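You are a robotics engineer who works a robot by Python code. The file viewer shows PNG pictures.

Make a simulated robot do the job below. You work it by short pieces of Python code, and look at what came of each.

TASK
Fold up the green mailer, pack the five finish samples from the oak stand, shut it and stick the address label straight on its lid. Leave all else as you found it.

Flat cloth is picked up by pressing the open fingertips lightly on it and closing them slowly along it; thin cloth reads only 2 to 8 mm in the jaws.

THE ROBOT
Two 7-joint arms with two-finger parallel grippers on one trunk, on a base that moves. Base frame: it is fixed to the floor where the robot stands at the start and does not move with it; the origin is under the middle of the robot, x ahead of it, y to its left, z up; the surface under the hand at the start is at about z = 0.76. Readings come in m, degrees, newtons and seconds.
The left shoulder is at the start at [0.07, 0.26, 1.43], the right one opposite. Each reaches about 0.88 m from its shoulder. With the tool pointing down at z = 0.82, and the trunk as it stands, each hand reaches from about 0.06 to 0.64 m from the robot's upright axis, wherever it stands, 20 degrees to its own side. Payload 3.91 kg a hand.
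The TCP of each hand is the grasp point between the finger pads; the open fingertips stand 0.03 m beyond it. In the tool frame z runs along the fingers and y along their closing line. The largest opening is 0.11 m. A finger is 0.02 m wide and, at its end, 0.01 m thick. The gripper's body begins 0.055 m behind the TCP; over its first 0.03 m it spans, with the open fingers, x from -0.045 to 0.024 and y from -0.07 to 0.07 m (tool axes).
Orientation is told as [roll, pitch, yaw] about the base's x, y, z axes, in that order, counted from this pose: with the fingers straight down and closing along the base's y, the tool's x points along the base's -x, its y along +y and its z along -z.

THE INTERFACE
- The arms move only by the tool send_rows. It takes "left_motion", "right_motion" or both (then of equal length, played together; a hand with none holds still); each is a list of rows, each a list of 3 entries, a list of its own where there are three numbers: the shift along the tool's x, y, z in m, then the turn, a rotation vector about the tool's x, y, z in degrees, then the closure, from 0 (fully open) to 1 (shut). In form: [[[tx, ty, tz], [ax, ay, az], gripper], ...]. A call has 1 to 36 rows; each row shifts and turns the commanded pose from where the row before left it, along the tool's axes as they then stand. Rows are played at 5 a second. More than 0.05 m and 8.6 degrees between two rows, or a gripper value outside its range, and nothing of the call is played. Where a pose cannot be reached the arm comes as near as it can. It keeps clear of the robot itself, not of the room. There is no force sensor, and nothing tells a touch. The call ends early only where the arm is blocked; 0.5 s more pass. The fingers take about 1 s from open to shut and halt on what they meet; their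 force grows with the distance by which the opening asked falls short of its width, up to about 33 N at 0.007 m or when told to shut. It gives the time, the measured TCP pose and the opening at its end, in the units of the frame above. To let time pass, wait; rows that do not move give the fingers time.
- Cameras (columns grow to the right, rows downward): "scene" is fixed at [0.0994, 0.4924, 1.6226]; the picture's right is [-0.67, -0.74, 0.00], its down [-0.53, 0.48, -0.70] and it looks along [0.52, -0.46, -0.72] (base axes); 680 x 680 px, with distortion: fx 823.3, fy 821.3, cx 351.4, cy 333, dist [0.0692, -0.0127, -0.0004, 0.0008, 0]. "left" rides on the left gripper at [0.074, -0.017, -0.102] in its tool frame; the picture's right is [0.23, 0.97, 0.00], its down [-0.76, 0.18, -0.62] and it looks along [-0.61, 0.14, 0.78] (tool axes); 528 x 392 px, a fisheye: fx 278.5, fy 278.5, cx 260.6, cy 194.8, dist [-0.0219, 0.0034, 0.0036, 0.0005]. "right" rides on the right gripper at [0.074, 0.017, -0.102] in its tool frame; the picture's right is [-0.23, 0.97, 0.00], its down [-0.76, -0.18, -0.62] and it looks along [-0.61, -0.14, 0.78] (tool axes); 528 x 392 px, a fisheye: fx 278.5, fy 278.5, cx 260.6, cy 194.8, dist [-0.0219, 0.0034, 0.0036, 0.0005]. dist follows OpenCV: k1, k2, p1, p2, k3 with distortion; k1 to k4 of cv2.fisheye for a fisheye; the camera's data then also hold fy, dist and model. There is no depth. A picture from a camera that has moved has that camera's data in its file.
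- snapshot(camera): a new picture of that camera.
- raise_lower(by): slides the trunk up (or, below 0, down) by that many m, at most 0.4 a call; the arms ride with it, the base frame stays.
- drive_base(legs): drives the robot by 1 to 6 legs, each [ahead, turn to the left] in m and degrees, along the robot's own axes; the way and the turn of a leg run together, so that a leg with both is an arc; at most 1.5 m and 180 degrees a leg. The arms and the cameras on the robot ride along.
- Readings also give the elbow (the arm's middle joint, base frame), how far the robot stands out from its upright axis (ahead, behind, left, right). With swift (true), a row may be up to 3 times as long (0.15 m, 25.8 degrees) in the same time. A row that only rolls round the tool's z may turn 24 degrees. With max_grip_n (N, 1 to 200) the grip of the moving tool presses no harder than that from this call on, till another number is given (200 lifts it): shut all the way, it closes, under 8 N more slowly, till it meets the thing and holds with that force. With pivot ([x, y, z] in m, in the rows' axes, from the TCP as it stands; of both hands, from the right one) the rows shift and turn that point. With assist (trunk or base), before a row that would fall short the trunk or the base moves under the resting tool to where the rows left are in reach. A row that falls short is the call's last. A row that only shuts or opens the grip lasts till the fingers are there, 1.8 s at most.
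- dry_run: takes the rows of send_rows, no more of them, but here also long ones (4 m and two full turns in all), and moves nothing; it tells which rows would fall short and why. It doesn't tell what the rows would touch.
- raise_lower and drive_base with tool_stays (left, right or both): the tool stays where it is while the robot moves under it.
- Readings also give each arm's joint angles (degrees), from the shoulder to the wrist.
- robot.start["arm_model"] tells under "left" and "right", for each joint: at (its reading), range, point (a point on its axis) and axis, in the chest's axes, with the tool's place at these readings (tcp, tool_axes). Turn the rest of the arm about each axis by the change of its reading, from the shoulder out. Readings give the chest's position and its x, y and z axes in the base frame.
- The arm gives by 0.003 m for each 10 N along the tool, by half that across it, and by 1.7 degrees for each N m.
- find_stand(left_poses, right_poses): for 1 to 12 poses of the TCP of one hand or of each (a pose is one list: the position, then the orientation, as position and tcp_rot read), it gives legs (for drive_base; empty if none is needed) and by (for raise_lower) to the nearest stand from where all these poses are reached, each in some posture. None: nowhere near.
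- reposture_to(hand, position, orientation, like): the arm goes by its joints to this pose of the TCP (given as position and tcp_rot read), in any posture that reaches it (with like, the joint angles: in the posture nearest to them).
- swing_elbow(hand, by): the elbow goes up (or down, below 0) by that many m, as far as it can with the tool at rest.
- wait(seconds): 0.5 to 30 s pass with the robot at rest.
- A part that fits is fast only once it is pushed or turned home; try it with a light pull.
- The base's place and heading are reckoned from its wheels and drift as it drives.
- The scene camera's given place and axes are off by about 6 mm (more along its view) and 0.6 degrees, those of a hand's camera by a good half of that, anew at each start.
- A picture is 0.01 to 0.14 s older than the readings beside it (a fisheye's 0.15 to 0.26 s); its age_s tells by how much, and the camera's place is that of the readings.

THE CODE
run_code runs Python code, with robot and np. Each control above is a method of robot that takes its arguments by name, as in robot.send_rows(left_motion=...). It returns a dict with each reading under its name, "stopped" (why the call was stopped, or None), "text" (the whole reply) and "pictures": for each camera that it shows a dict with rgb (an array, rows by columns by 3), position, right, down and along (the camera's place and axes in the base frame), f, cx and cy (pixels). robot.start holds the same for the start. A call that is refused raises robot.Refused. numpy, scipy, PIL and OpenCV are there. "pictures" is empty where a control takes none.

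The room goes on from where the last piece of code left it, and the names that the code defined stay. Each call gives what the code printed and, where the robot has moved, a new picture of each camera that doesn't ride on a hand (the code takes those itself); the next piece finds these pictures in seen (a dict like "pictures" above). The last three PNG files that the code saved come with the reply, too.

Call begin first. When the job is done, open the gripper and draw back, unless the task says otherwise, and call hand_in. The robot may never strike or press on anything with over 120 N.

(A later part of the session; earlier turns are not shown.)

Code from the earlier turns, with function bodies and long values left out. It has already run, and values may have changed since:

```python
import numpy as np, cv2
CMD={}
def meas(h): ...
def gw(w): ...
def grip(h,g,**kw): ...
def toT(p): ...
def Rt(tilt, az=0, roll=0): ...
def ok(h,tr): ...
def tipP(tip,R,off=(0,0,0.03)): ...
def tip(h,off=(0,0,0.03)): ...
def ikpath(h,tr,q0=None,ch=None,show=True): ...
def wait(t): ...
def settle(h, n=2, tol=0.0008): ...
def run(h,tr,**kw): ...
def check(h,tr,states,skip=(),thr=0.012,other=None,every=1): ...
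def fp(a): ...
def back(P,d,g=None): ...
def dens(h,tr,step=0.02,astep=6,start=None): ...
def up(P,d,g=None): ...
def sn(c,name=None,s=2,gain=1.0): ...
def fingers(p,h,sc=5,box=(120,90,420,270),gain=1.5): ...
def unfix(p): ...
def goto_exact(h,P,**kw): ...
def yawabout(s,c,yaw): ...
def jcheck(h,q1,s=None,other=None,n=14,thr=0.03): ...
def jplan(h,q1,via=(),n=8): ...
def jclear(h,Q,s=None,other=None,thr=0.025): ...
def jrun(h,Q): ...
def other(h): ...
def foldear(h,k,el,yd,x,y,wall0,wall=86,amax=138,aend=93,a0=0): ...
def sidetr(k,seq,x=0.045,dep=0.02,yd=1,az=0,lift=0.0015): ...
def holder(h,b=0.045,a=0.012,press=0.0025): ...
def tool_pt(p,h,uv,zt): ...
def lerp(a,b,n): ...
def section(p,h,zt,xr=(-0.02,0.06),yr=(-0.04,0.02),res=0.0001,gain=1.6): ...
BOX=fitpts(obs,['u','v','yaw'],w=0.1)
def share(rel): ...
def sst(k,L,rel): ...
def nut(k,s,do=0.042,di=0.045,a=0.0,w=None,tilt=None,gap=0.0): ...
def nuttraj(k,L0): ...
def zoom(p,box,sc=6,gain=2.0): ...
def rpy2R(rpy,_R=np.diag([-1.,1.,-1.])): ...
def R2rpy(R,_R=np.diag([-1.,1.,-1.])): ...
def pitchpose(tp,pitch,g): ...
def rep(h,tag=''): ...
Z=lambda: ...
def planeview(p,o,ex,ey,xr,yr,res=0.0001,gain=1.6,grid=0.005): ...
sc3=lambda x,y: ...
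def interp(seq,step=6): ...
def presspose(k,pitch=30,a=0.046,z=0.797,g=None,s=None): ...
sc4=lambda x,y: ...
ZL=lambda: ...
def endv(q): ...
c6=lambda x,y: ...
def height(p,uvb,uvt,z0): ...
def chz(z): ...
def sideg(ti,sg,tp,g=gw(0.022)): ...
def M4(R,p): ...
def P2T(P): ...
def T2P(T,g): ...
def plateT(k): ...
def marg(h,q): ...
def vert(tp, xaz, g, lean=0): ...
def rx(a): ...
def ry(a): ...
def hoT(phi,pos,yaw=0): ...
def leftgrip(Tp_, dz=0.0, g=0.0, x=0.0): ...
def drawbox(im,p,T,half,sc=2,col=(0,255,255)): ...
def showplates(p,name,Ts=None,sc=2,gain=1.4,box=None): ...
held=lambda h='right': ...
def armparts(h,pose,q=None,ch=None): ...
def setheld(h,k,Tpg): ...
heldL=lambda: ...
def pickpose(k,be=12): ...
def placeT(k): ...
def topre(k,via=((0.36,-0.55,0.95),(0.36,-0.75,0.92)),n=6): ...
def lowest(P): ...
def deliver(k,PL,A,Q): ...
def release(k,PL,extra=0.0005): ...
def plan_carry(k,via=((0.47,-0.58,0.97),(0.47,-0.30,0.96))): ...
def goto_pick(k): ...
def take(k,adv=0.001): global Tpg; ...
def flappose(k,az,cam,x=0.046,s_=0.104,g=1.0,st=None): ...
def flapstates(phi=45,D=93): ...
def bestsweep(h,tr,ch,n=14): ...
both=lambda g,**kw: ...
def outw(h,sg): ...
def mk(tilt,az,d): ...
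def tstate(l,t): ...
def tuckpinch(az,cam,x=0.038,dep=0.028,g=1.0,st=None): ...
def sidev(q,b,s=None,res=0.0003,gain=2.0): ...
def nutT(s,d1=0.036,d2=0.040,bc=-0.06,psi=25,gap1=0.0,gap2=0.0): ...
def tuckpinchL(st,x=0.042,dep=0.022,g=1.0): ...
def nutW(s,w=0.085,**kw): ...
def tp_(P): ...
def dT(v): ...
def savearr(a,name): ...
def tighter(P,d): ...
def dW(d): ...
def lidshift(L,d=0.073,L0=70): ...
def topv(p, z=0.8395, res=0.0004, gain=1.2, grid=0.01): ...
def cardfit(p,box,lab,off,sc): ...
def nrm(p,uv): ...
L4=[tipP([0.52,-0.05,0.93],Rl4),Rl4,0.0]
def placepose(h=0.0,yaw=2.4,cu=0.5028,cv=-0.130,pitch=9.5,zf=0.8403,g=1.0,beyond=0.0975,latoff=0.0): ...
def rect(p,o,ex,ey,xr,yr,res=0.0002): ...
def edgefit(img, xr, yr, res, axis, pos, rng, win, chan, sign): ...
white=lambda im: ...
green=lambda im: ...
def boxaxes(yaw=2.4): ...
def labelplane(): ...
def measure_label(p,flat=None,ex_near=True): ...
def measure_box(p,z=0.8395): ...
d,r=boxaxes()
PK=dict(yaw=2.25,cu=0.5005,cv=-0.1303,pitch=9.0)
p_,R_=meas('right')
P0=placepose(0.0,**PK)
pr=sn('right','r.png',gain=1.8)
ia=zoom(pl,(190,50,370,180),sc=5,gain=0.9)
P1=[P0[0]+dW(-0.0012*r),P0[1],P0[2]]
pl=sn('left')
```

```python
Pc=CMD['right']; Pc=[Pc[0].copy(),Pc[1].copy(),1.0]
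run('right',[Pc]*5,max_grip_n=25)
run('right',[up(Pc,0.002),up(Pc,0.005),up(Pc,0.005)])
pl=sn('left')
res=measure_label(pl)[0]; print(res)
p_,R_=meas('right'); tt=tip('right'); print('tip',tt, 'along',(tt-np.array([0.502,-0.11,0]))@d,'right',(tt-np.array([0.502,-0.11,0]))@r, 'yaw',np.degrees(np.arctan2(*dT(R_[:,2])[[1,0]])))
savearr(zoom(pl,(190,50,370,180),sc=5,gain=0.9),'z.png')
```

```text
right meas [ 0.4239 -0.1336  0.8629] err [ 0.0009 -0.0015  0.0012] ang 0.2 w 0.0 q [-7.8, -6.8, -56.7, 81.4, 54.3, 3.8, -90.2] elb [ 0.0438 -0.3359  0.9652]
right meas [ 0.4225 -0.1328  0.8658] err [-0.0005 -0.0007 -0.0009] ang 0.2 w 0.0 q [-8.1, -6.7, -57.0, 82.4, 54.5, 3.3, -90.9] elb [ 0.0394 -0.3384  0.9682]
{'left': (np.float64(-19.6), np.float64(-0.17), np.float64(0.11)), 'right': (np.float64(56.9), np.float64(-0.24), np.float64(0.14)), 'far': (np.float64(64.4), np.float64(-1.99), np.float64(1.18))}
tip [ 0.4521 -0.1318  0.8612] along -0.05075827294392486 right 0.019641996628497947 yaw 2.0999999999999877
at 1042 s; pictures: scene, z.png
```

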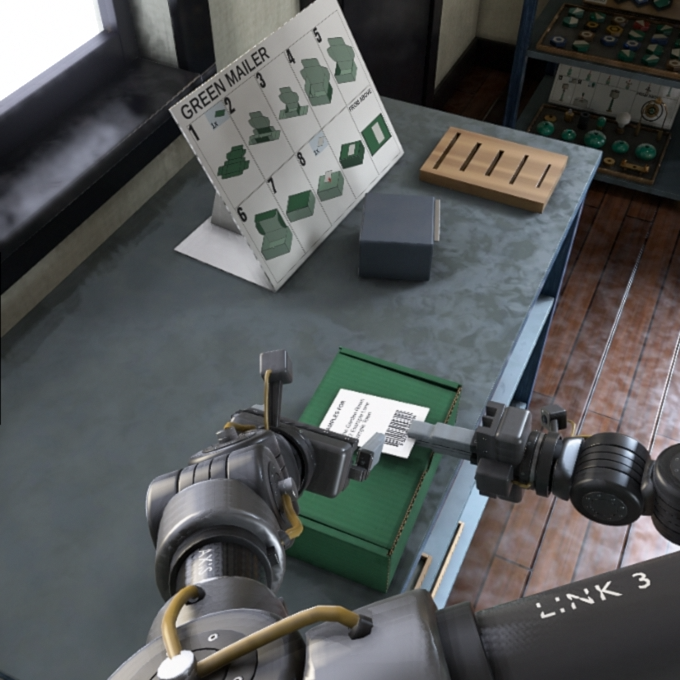

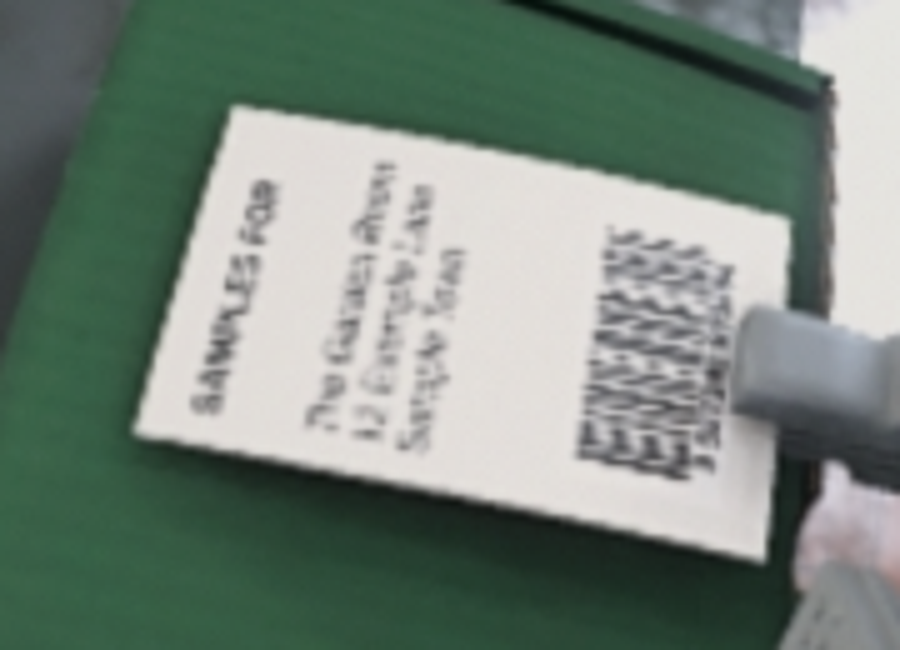

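```python
def measure_label(p,flat=None,far=0.055,near=False):
    d,r=boxaxes(); c=np.array([0.502,-0.110,0.8395])
    if flat is None: o,n=labelplane()
    else: o,n=np.array([0.5,-0.11,flat]),np.array([0,0,1.0])
    lift=lambda v:v-np.array([0,0,(v@n)/n[2]])
    c2=c.copy(); c2[2]=o[2]-((c-o)[:2]@n[:2])/n[2]
    xr=(-0.04,0.08); yr=(-0.08,0.08)
    im=rect(p,c2,lift(r),lift(d),xr,yr)
    f=lambda t:tuple(float(x) for x in t)
    res=dict(left=f(edgefit(im,xr,yr,0.0002,'x',-0.018,(-0.03,0.04),0.012,white,1)),right=f(edgefit(im,xr,yr,0.0002,'x',0.058,(-0.03,0.04),0.012,white,-1)),far=f(edgefit(im,xr,yr,0.0002,'y',far+0.003,(-0.008,0.048),0.011,white,-1)))
    if near: res['near']=f(edgefit(im,xr,yr,0.0002,'y',far-0.118,(-0.008,0.048),0.009,white,1))
    return res,im
res=measure_label(pl)[0]; print(res)
need=0.0558-res['far'][0]/1000; print('advance',need)
Pa=[CMD['right'][0]+dW(need*d+0.0008*r),Rt(81,2.45,90),1.0]
run('right',[Pa,Pa])
pl=sn('left'); print(measure_label(pl)[0])
Pb=[Pa[0]+np.array([0,0,-0.0045]),Pa[1],1.0]
run('right',[up(Pb,0.003),up(Pb,0.0015),Pb,Pb])
pl=sn('left'); print(measure_label(pl)[0]); print(tip('right'))
savearr(zoom(pl,(190,50,370,180),sc=5,gain=0.9),'z.png')
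```

```text
{'left': (-19.6, -0.13, 0.09), 'right': (56.9, -0.22, 0.14), 'far': (50.8, -0.06, 0.11)}
advance 0.0050000000000000044
right meas [ 0.4264 -0.1325  0.8655] err [-0.0016  0.0003 -0.0012] ang 0.4 w 0.0 q [-7.5, -6.9, -56.7, 82.0, 54.2, 3.1, -90.8] elb [ 0.0456 -0.3363  0.9667]
{'left': (-19.0, 0.0, 0.06), 'right': (58.0, -0.3, 0.12), 'far': (55.8, -0.1, 0.1)}
right meas [ 0.4275 -0.1346  0.8629] err [-0.0005 -0.0019  0.0007] ang 0.4 w 0.0 q [-7.5, -6.8, -56.5, 81.4, 54.0, 3.4, -90.2] elb [ 0.0456 -0.3363  0.9667]
{'left': (-18.2, -0.26, 0.09), 'right': (58.6, -0.25, 0.13), 'far': (56.3, 0.01, 0.09)}
[ 0.4571 -0.1335  0.8583]
at 1044 s; pictures: scene, z.png
```

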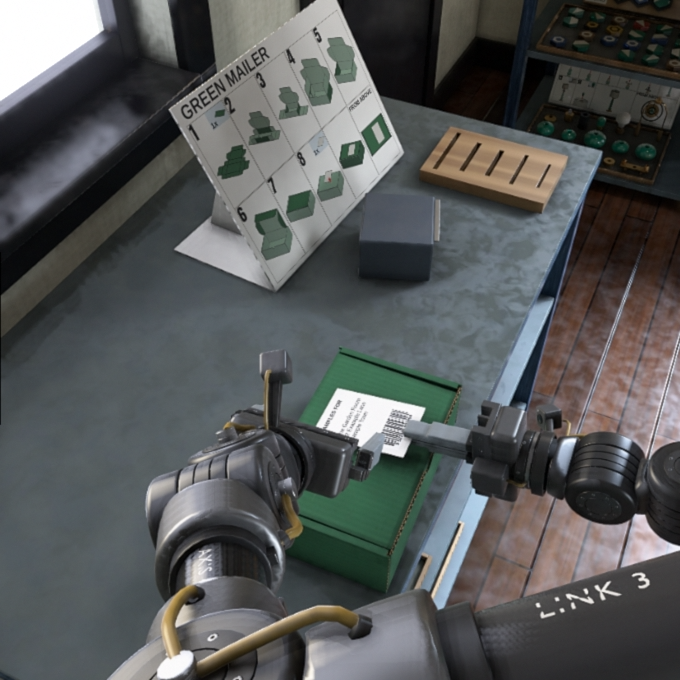

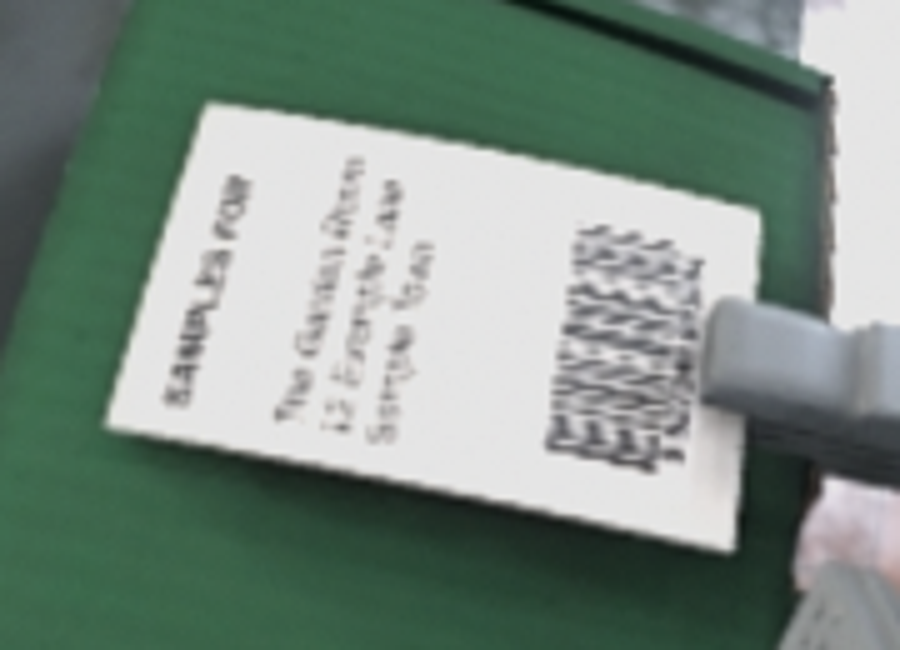

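```python
from scipy.spatial.transform import Rotation as Rot
def presspose(al,rt,z,tilt=38,lean=9.0,g=1.0):
    R=Rt(tilt,-90+2.4,0)
    ax=dW(-r)   # left axis; positive turn about it lowers the +U side
    R=Rot.from_rotvec(np.radians(lean)*ax).as_matrix()@R
    c=np.array([0.502,-0.110,z])+al*d+rt*r
    return [tipP(c,R,off=(-0.01,0,0.03)),R,g]
PP=presspose(0.044,0.020,0.8447)
print(np.round(dT(PP[1][:,0]),2),np.round(dT(PP[1][:,1]),2),np.round(dT(PP[1][:,2]),2))
grip('left',1.0,max_grip_n=20)
t=dens('left',[up(PP,0.05),up(PP,0.008)],step=0.015)
ikpath('left',t); print(ok('left',t)); check('left',t,[BOX]*len(t),thr=0.03,other=other('left'))
```

```text
[ 0.13 -0.78  0.61] [-0.99 -0.04  0.16] [-0.1  -0.62 -0.78]
left meas [ 0.5184 -0.0253  0.9477] err [ 0.0005  0.0012 -0.0008] ang 0.2 w 0.0 q [73.1, 41.4, -110.3, 96.8, -16.2, 12.5, -122.4] elb [0.3689 0.3383 1.2417]
0 True [  74.   39. -110.   95.  -18.   12. -121.] [0.38 0.32 1.24]
1 True [  75.   36. -111.   93.  -20.   13. -119.] [0.39 0.31 1.24]
2 True [  75.   33. -111.   91.  -23.   13. -117.] [0.4  0.29 1.24]
3 True [  76.   29. -111.   88.  -25.   14. -115.] [0.41 0.27 1.25]
4 True [  77.   26. -111.   85.  -27.   15. -114.] [0.42 0.25 1.25]
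5 True [  77.   23. -112.   82.  -29.   16. -112.] [0.43 0.23 1.25]
6 True [  78.   19. -112.   78.  -31.   18. -111.] [0.44 0.21 1.25]
7 True [  76.   19. -113.   76.  -30.   18. -112.] [0.44 0.2  1.24]
8 True [  75.   18. -113.   74.  -29.   19. -113.] [0.44 0.2  1.23]
9 True [  74.   17. -114.   72.  -28.   19. -114.] [0.43 0.19 1.22]
True
check left 10 {('f+', 'lid'): (9, 9), ('f-', 'lid'): (7, 9), ('f-', 'B'): (29, 9)}
at 1048 s; pictures: scene
```

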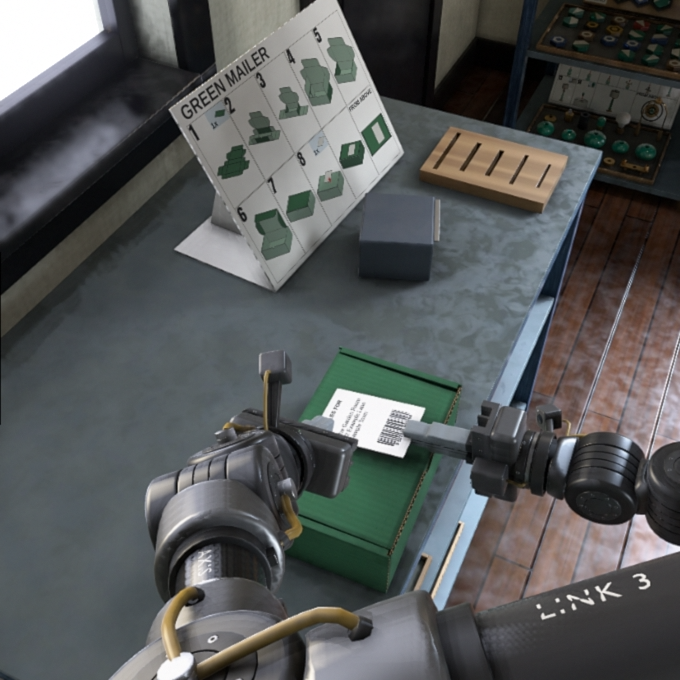

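```python
run('left',t)
settle('left')
print(tip('left',(-0.01,0,0.03)))
pl=sn('left','l.png',gain=0.9); pr=sn('right','r.png',gain=1.8)
```

```text
left meas [ 0.5502 -0.1183  0.8813] err [-0.0008 -0.0009 -0.0008] ang 0.1 w 0.0 q [73.3, 17.0, -113.1, 71.9, -29.2, 18.9, -114.4] elb [0.4335 0.1924 1.2226]
left left over [-1.2 -1.   0.4]
[ 0.5455 -0.129   0.853 ]
at 1052 s; pictures: scene, l.png, r.png
```

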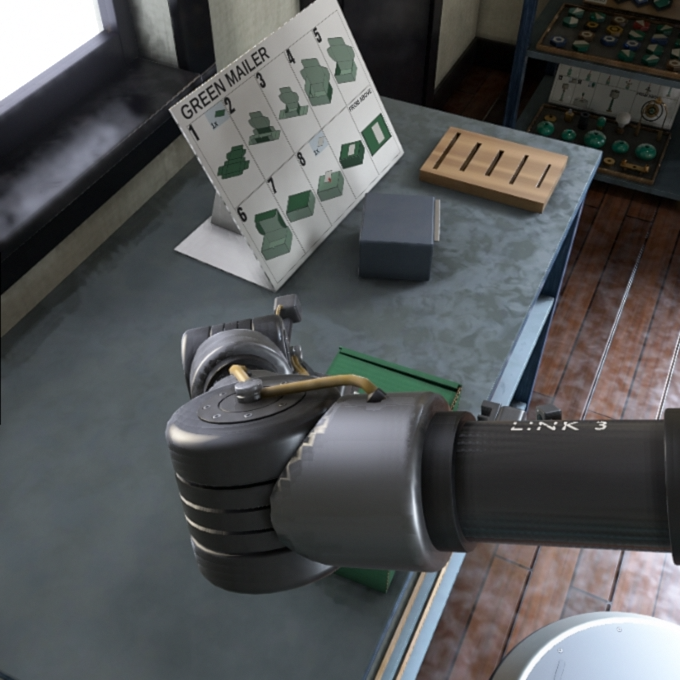

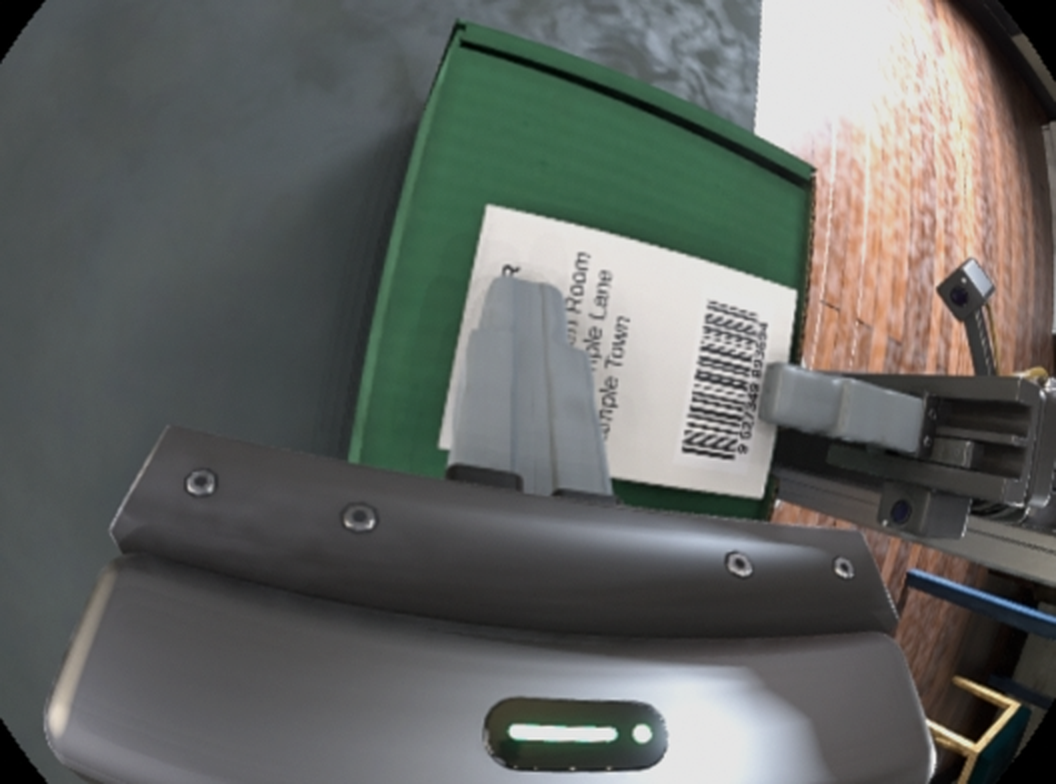

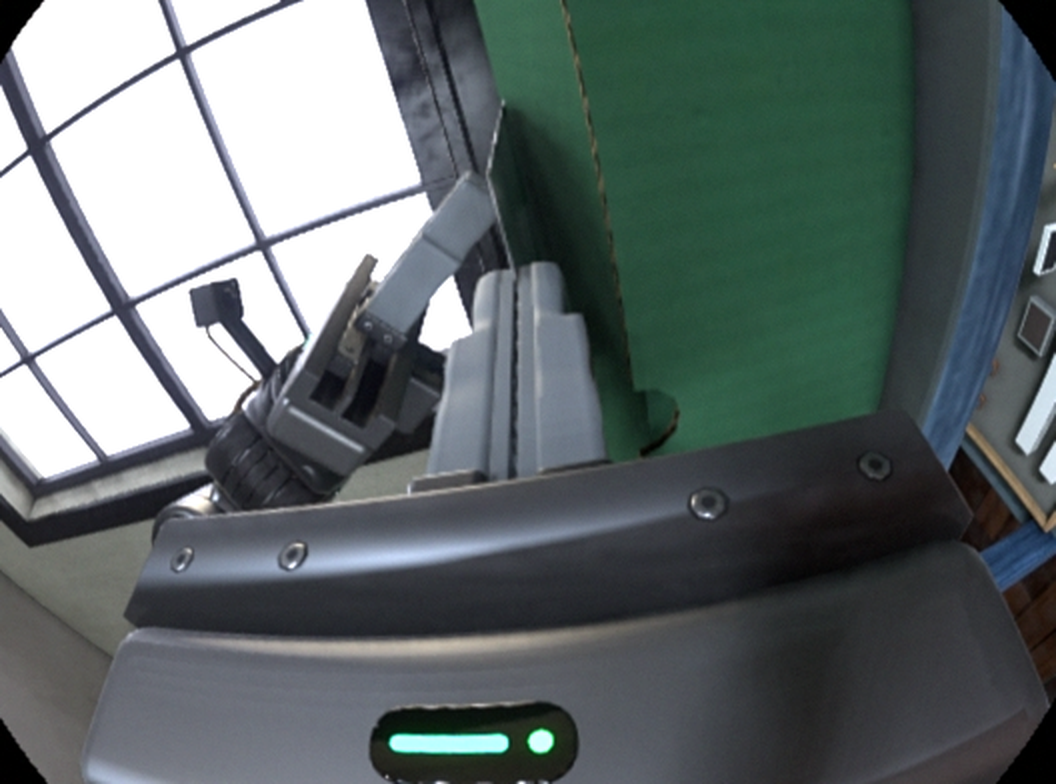

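```python
for h in (0.004,0.002,0.0,-0.0015,-0.003):
    run('left',[up(PP,h)]*2,quiet=True)
    print(h,np.round(tip('left',(-0.01,0,0.03)),4),'right',np.round(tip('right'),4))
pl=sn('left','l.png',gain=0.9); pr=sn('right','r.png',gain=1.8)
print(measure_label(pl)[0])
```

```text
0.004 [ 0.5462 -0.1287  0.8468] right [ 0.4573 -0.1334  0.8581]
0.002 [ 0.5464 -0.128   0.8441] right [ 0.4573 -0.1334  0.8581]
0.0 [ 0.5444 -0.1274  0.8437] right [ 0.4571 -0.1335  0.8579]
-0.0015 [ 0.5443 -0.1275  0.8437] right [ 0.4572 -0.1334  0.8581]
-0.003 [ 0.5443 -0.1275  0.8436] right [ 0.4571 -0.1334  0.858 ]
{'left': (-19.6, 4.59, 1.9), 'right': (58.5, -0.2, 0.05), 'far': (55.1, -0.26, 0.04)}
at 1055 s; pictures: scene, l.png, r.png
```

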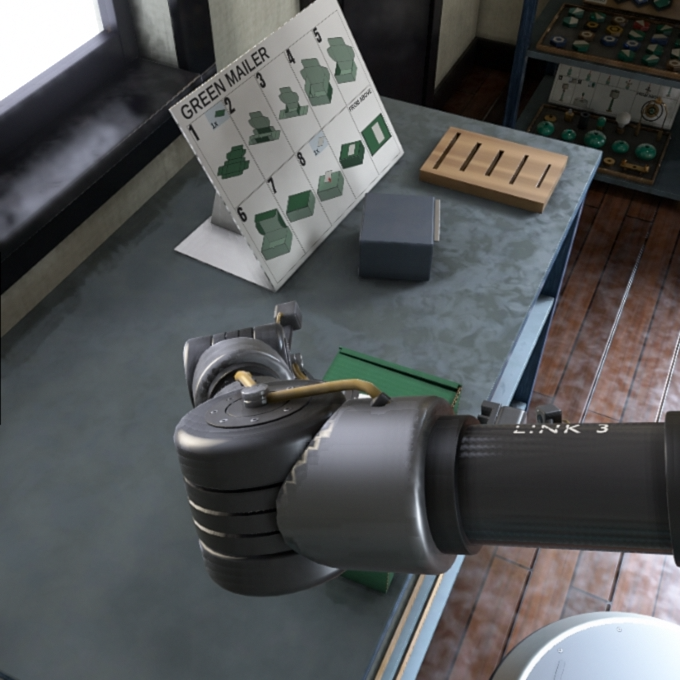

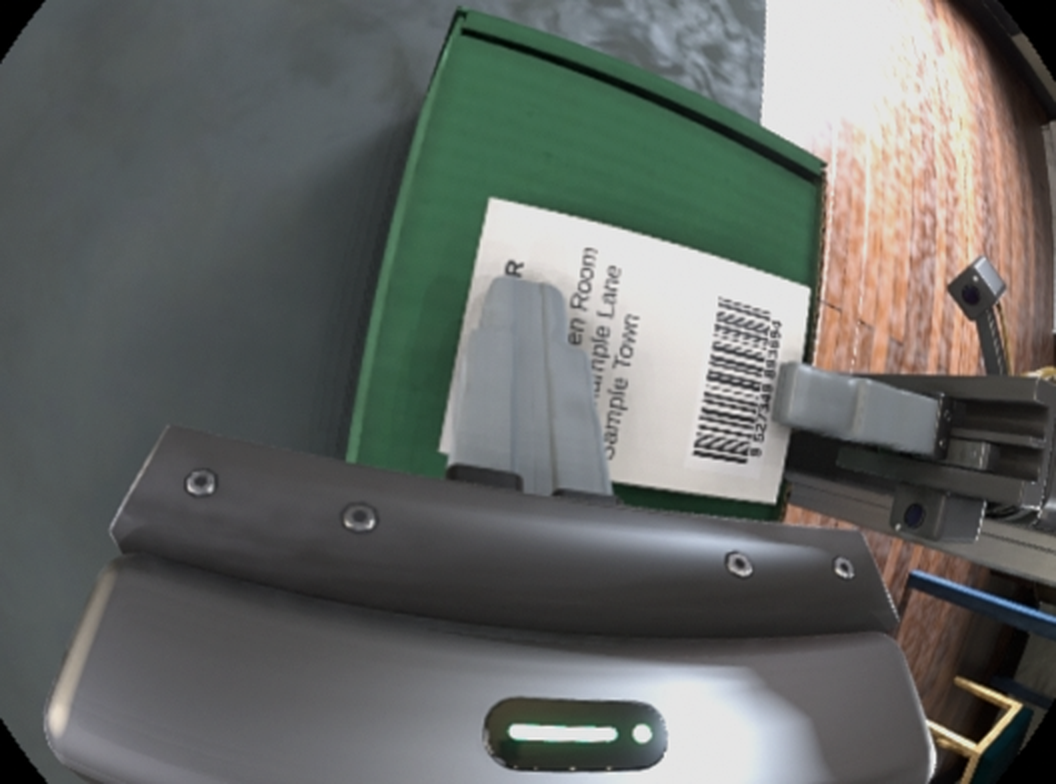

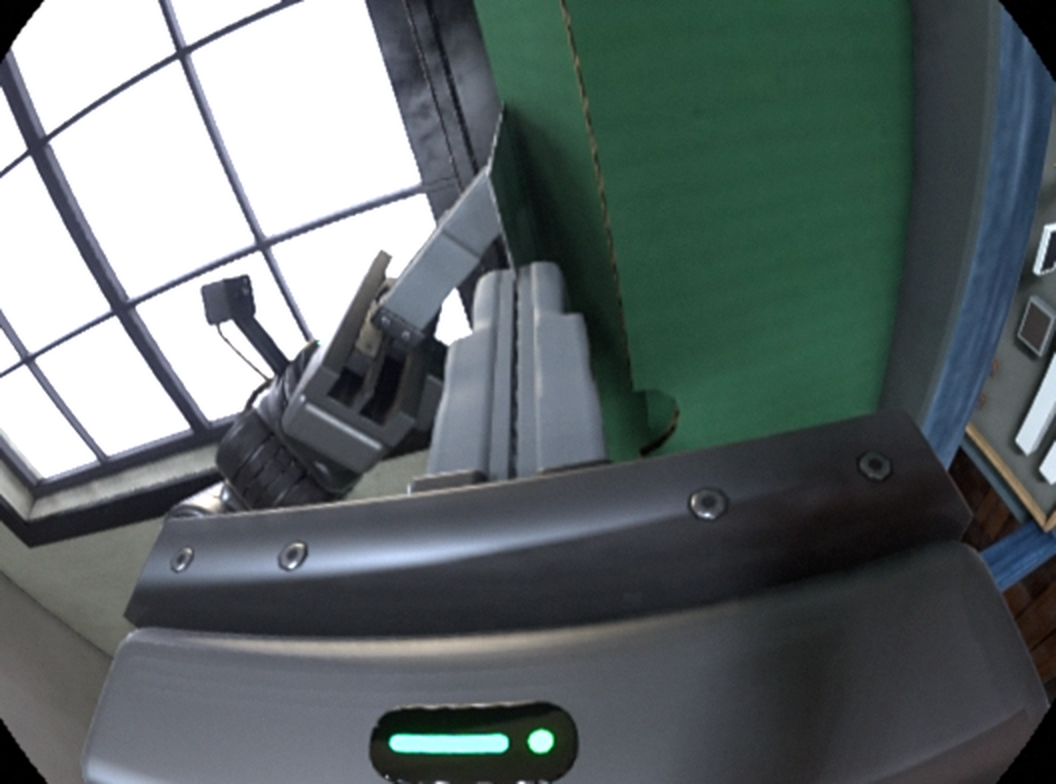

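```python
P0=[CMD['right'][0].copy(),CMD['right'][1].copy(),gw(0.006)]
run('right',[P0]*4)
run('right',[back(P0,0.003),back(P0,0.006),back(P0,0.006)])
print(np.round(tip('left',(-0.01,0,0.03)),4))
pl=sn('left','l.png',gain=0.9)
print(measure_label(pl)[0])
```

```text
right meas [ 0.4271 -0.1346  0.8626] err [-0.0009 -0.0018  0.0004] ang 0.3 w 0.0063 q [-7.4, -6.5, -56.5, 81.6, 53.6, 3.2, -90.1] elb [ 0.0445 -0.3384  0.9674]
right meas [ 0.4211 -0.134   0.8642] err [-0.001  -0.001   0.0011] ang 0.3 w 0.006 q [-8.1, -6.3, -56.9, 82.4, 54.0, 3.3, -90.6] elb [ 0.0406 -0.3379  0.9667]
[ 0.5439 -0.1278  0.8436]
{'left': (-19.1, 5.06, 1.95), 'right': (58.0, -0.64, 0.05), 'far': (55.3, -0.17, 0.04)}
at 1057 s; pictures: scene, l.png
```

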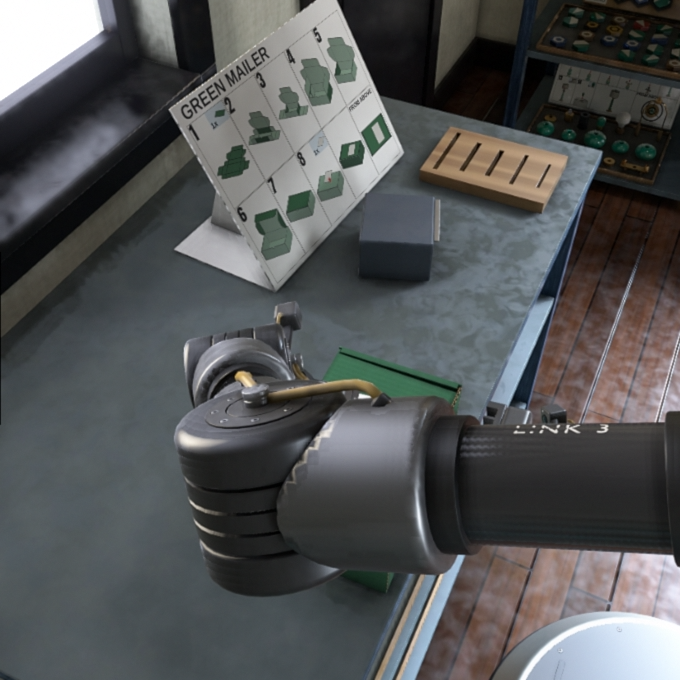

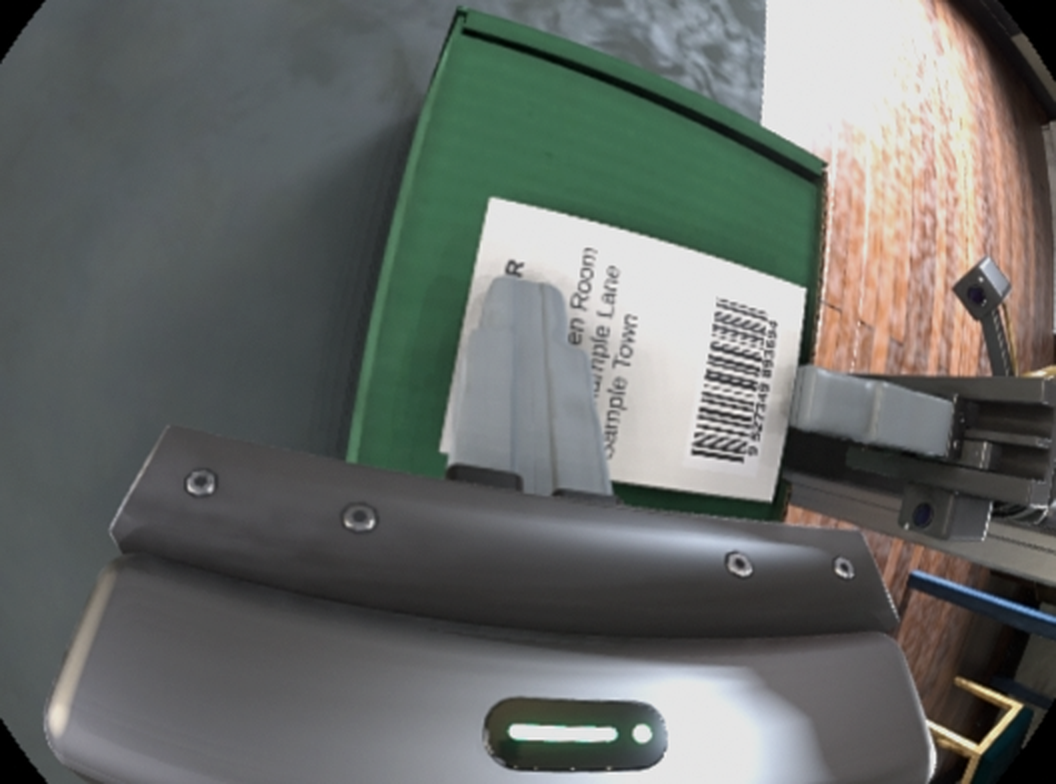

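```python
run('right',[back(P0,x) for x in (0.009,0.012,0.015,0.019,0.025,0.03)])
print(np.round(tip('left',(-0.01,0,0.03)),4))
pl=sn('left','l.png',gain=0.9); pr=sn('right','r.png',gain=1.8)
print(measure_label(pl,flat=0.842,near=True)[0])
```

```text
right meas [ 0.399  -0.1341  0.8671] err [ 0.0006 -0.0001  0.0003] ang 0.3 w 0.0059 q [-10.8, -5.4, -58.4, 85.3, 55.3, 4.3, -92.2] elb [ 0.0204 -0.3464  0.9667]
[ 0.5449 -0.128   0.8403]
{'left': (-19.4, 5.95, 2.41), 'right': (58.2, -0.71, 0.04), 'far': (54.3, -0.18, 0.04), 'near': (-56.1, -0.19, 0.09)}
at 1058 s; pictures: scene, l.png, r.png
```

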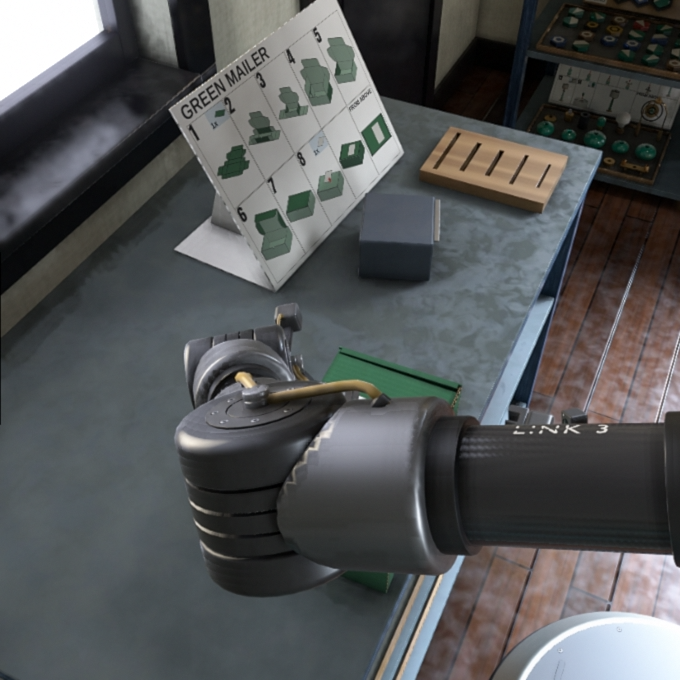

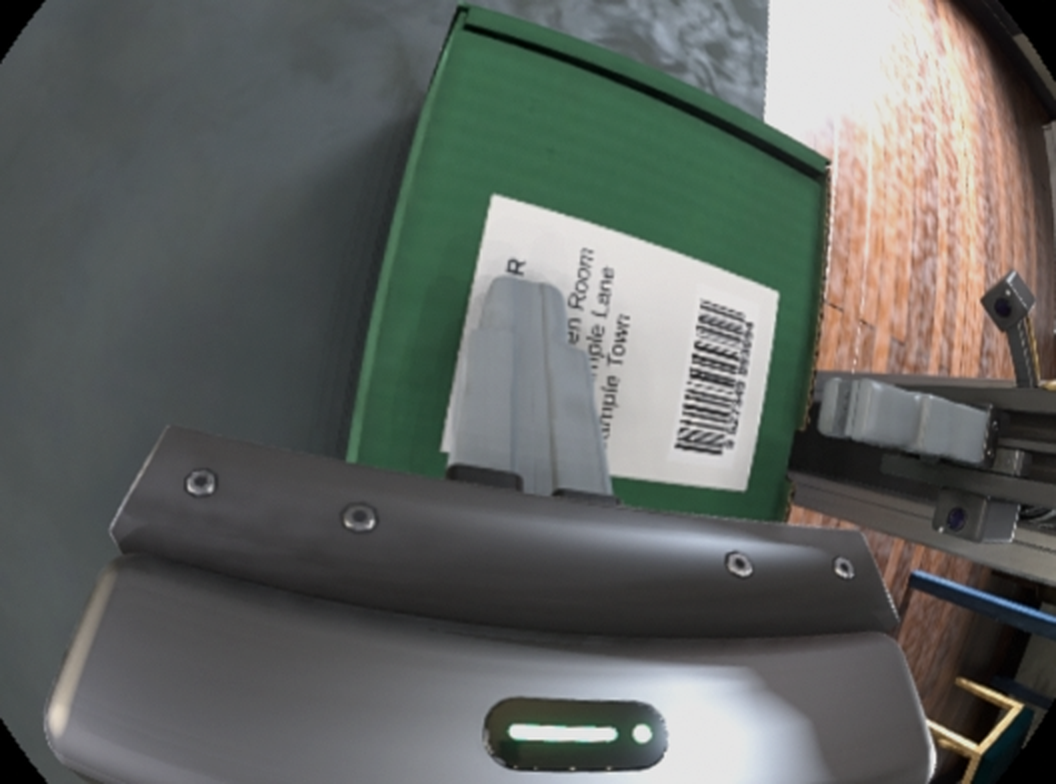

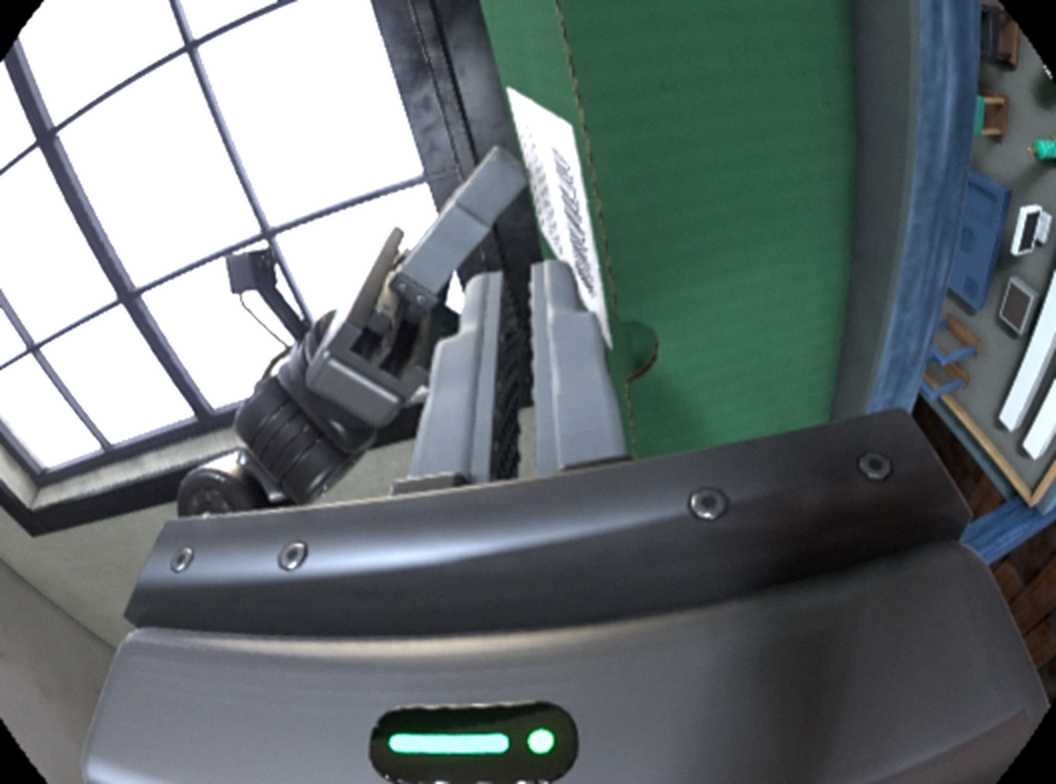

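```python
for h in (-0.005,-0.007,-0.009):
    run('left',[up(PP,h)]*2,quiet=True)
    tz=tip('left',(-0.01,0,0.03)); print(h,'cmd z',round(0.8447+h,4),np.round(tz,4))
wait(1.0)
pl=sn('left','l.png',gain=0.9); pr=sn('right','r.png',gain=1.8)
print(measure_label(pl,flat=0.840,near=True)[0])
```

```text
-0.005 cmd z 0.8397 [ 0.5448 -0.128   0.8402]
-0.007 cmd z 0.8377 [ 0.5449 -0.128   0.8399]
-0.009 cmd z 0.8357 [ 0.5448 -0.1281  0.8399]
{'left': (-20.7, 5.57, 2.42), 'right': (58.2, -0.71, 0.04), 'far': (53.6, -0.19, 0.05), 'near': (-58.8, -0.06, 0.08)}
at 1061 s; pictures: scene, l.png, r.png
```

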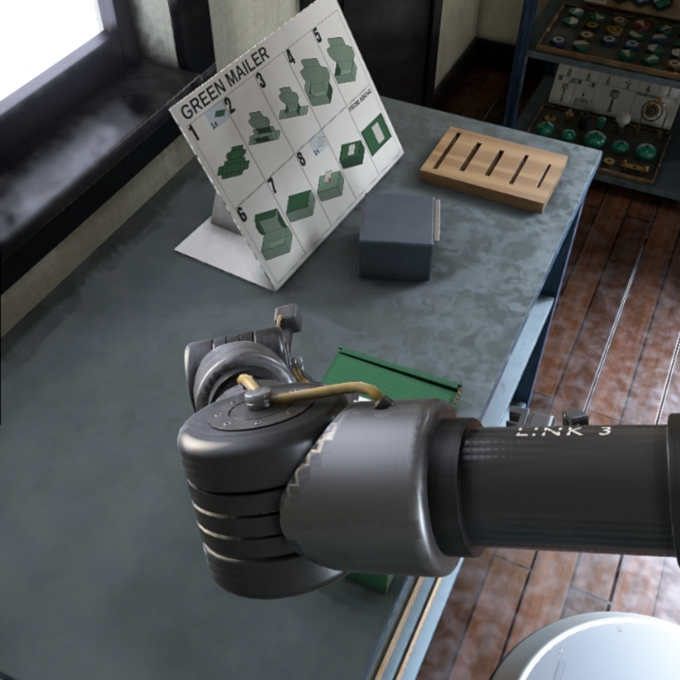

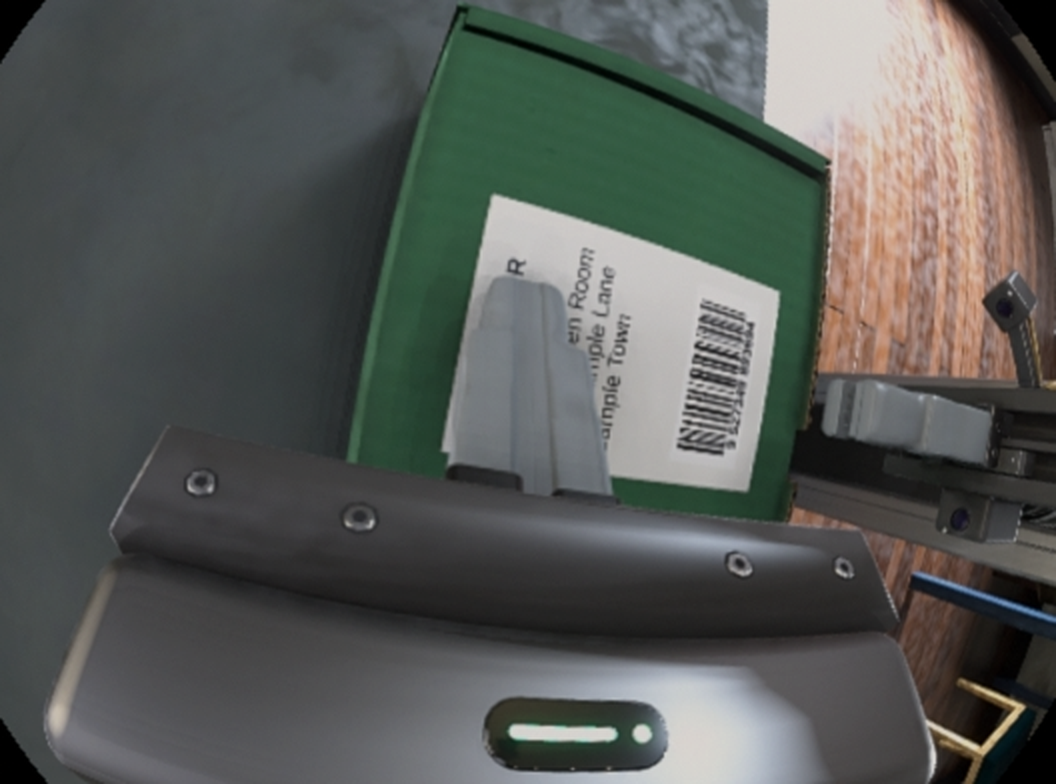

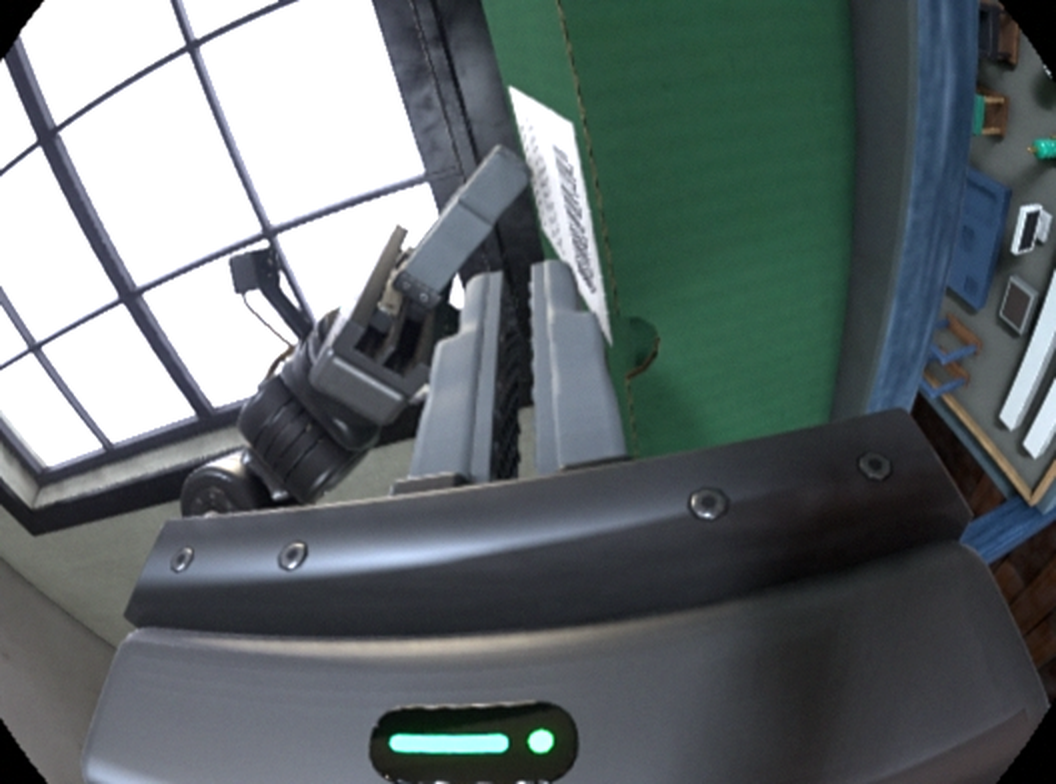

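```python
run('left',[up(PP,h) for h in (-0.005,0.0,0.006,0.012)])
Pr=[CMD['right'][0]+dW([-0.015,-0.05,0.01]),CMD['right'][1],gw(0.05)]
t=dens('right',[Pr]); print(ok('right',t)); run('right',t)
def press_at(al,rt,z0,depth=0.004,hold=0.6):
    P=presspose(al,rt,z0,lean=0.0)
    t=dens('left',[up(P,0.012),up(P,0.004)],step=0.012)
    run('left',t,quiet=True)
    out=[]
    for h in (0.0,-depth/2,-depth):
        run('left',[up(P,h)]*2,quiet=True)
        out.append((round(z0+h,4),round(tip('left',(-0.01,0,0.03))[2],4)))
    wait(hold)
    print(al,rt,out,np.round(tip('left',(-0.01,0,0.03)),4))
    return P
Pm=press_at(-0.002,0.020,0.8395,0.0045)
pl=sn('left','l.png',gain=0.9); pr=sn('right','r.png',gain=1.8)
```

```text
left meas [ 0.5501 -0.1162  0.8853] err [-0.0009  0.0012 -0.0008] ang 0.2 w 0.0 q [73.6, 17.4, -113.0, 72.4, -29.5, 18.8, -114.3] elb [0.4329 0.1957 1.2242]
True
right meas [ 0.3817 -0.1847  0.877 ] err [-0.0017 -0.0007  0.0002] ang 0.3 w 0.0498 q [-13.8, 2.2, -58.4, 95.6, 55.0, 1.6, -93.2] elb [-0.     -0.3975  0.9667]
-0.002 0.02 [(0.8395, np.float64(0.8409)), (0.8373, np.float64(0.8407)), (0.835, np.float64(0.8406))] [ 0.4986 -0.1305  0.8406]
at 1067 s; pictures: scene, l.png, r.png
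```

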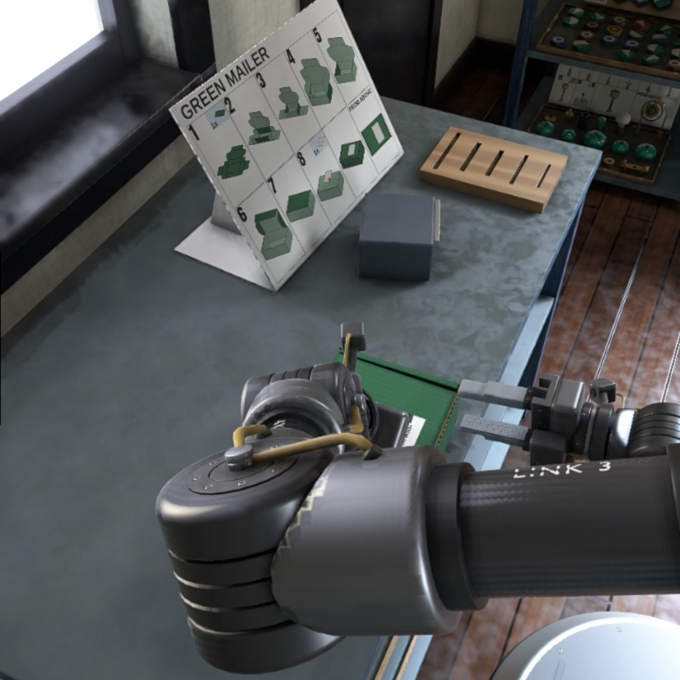

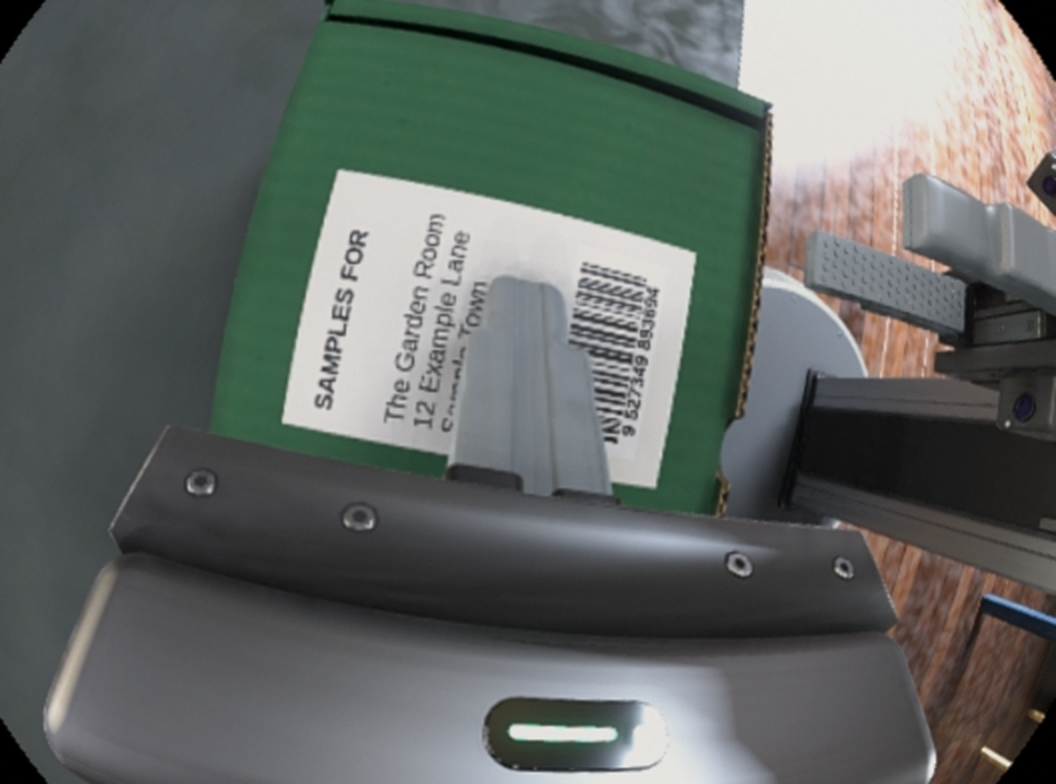

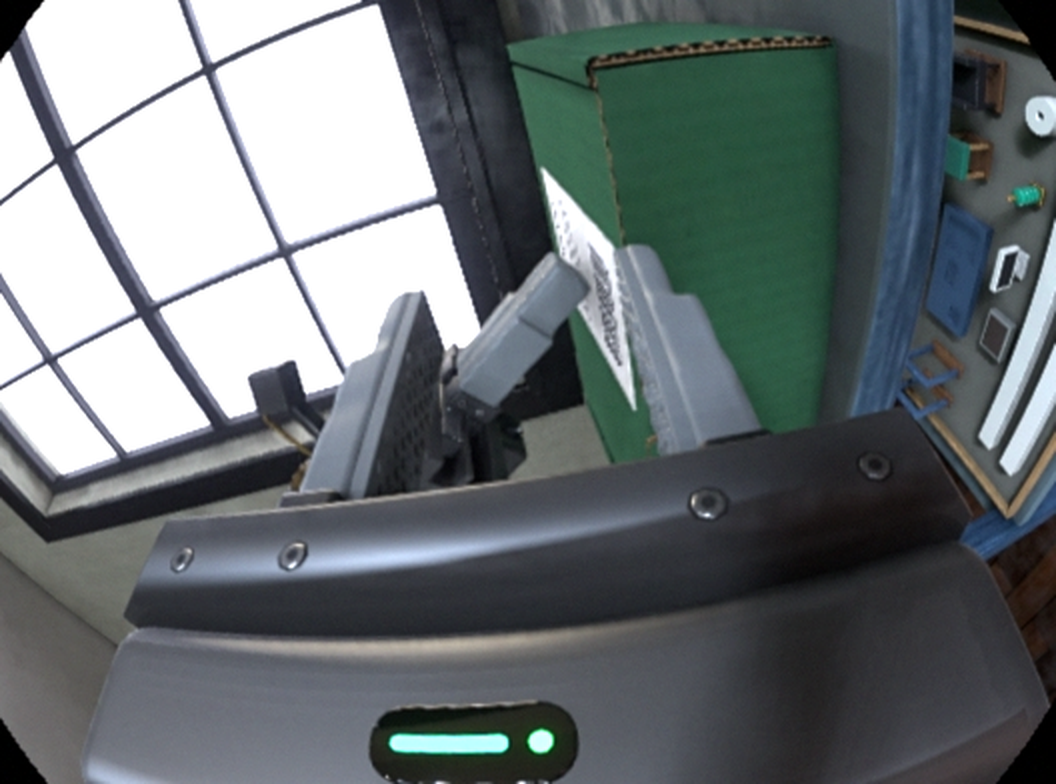

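```python
def lift_off(P): run('left',[up(P,h) for h in (-0.002,0.002,0.007,0.012)],quiet=True)
lift_off(Pm)
for al,rt,z0 in ((-0.044,0.020,0.8395),(-0.044,0.046,0.8395),(0.040,0.046,0.841),(0.040,-0.006,0.841),(-0.044,-0.006,0.8395)):
    P=press_at(al,rt,z0,0.0035,hold=0.5)
    lift_off(P)
run('left',dens('left',[up(P,0.03),L4[:2]+[1.0]],step=0.02))
grip('left',0.0)
pl=sn('left','l.png',gain=0.9)
for z in (0.8405,):
    print(z,measure_label(pl,flat=z,near=True)[0])
imb,xr,yr=measure_box(pl,0.8405)
print('back',edgefit(imb,xr,yr,0.0002,'y',0.082,(-0.08,0.10),0.008,green,-1))
print('right wall outer',edgefit(imb,xr,yr,0.0002,'x',0.126,(-0.06,0.07),0.006,green,-1))
savearr(imb,'tv.png')
```

```text
-0.044 0.02 [(0.8395, np.float64(0.8381)), (0.8377, np.float64(0.8379)), (0.836, np.float64(0.8377))] [ 0.4563 -0.1323  0.8376]
-0.044 0.046 [(0.8395, np.float64(0.8393)), (0.8377, np.float64(0.839)), (0.836, np.float64(0.8389))] [ 0.4584 -0.1588  0.8389]
0.04 0.046 [(0.841, np.float64(0.8405)), (0.8392, np.float64(0.8402)), (0.8375, np.float64(0.8402))] [ 0.5419 -0.1546  0.8402]
0.04 -0.006 [(0.841, np.float64(0.8413)), (0.8392, np.float64(0.8411)), (0.8375, np.float64(0.8411))] [ 0.5407 -0.1007  0.8411]
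-0.044 -0.006 [(0.8395, np.float64(0.8385)), (0.8377, np.float64(0.8382)), (0.836, np.float64(0.838))] [ 0.4564 -0.1048  0.838 ]
left meas [ 0.5189 -0.0258  0.9465] err [ 0.0009  0.0007 -0.002 ] ang 0.2 w 0.0 q [73.6, 41.1, -111.5, 96.6, -15.1, 12.9, -122.4] elb [0.3725 0.3352 1.2421]
left meas [ 0.519  -0.0257  0.9465] err [ 0.0011  0.0007 -0.002 ] ang 0.3 w 0.1098 q [73.7, 41.1, -111.5, 96.6, -15.4, 12.7, -122.2] elb [0.3741 0.3379 1.2422]
0.8405 {'left': (-18.2, -0.78, 0.12), 'right': (58.3, -1.49, 0.11), 'far': (55.3, -0.01, 0.1), 'near': (-58.4, 0.08, 0.17)}
back (np.float64(78.6), np.float64(0.26), np.float64(0.09))
right wall outer (np.float64(125.4), np.float64(0.01), np.float64(0.26))
at 1096 s; pictures: scene, l.png, tv.png
```

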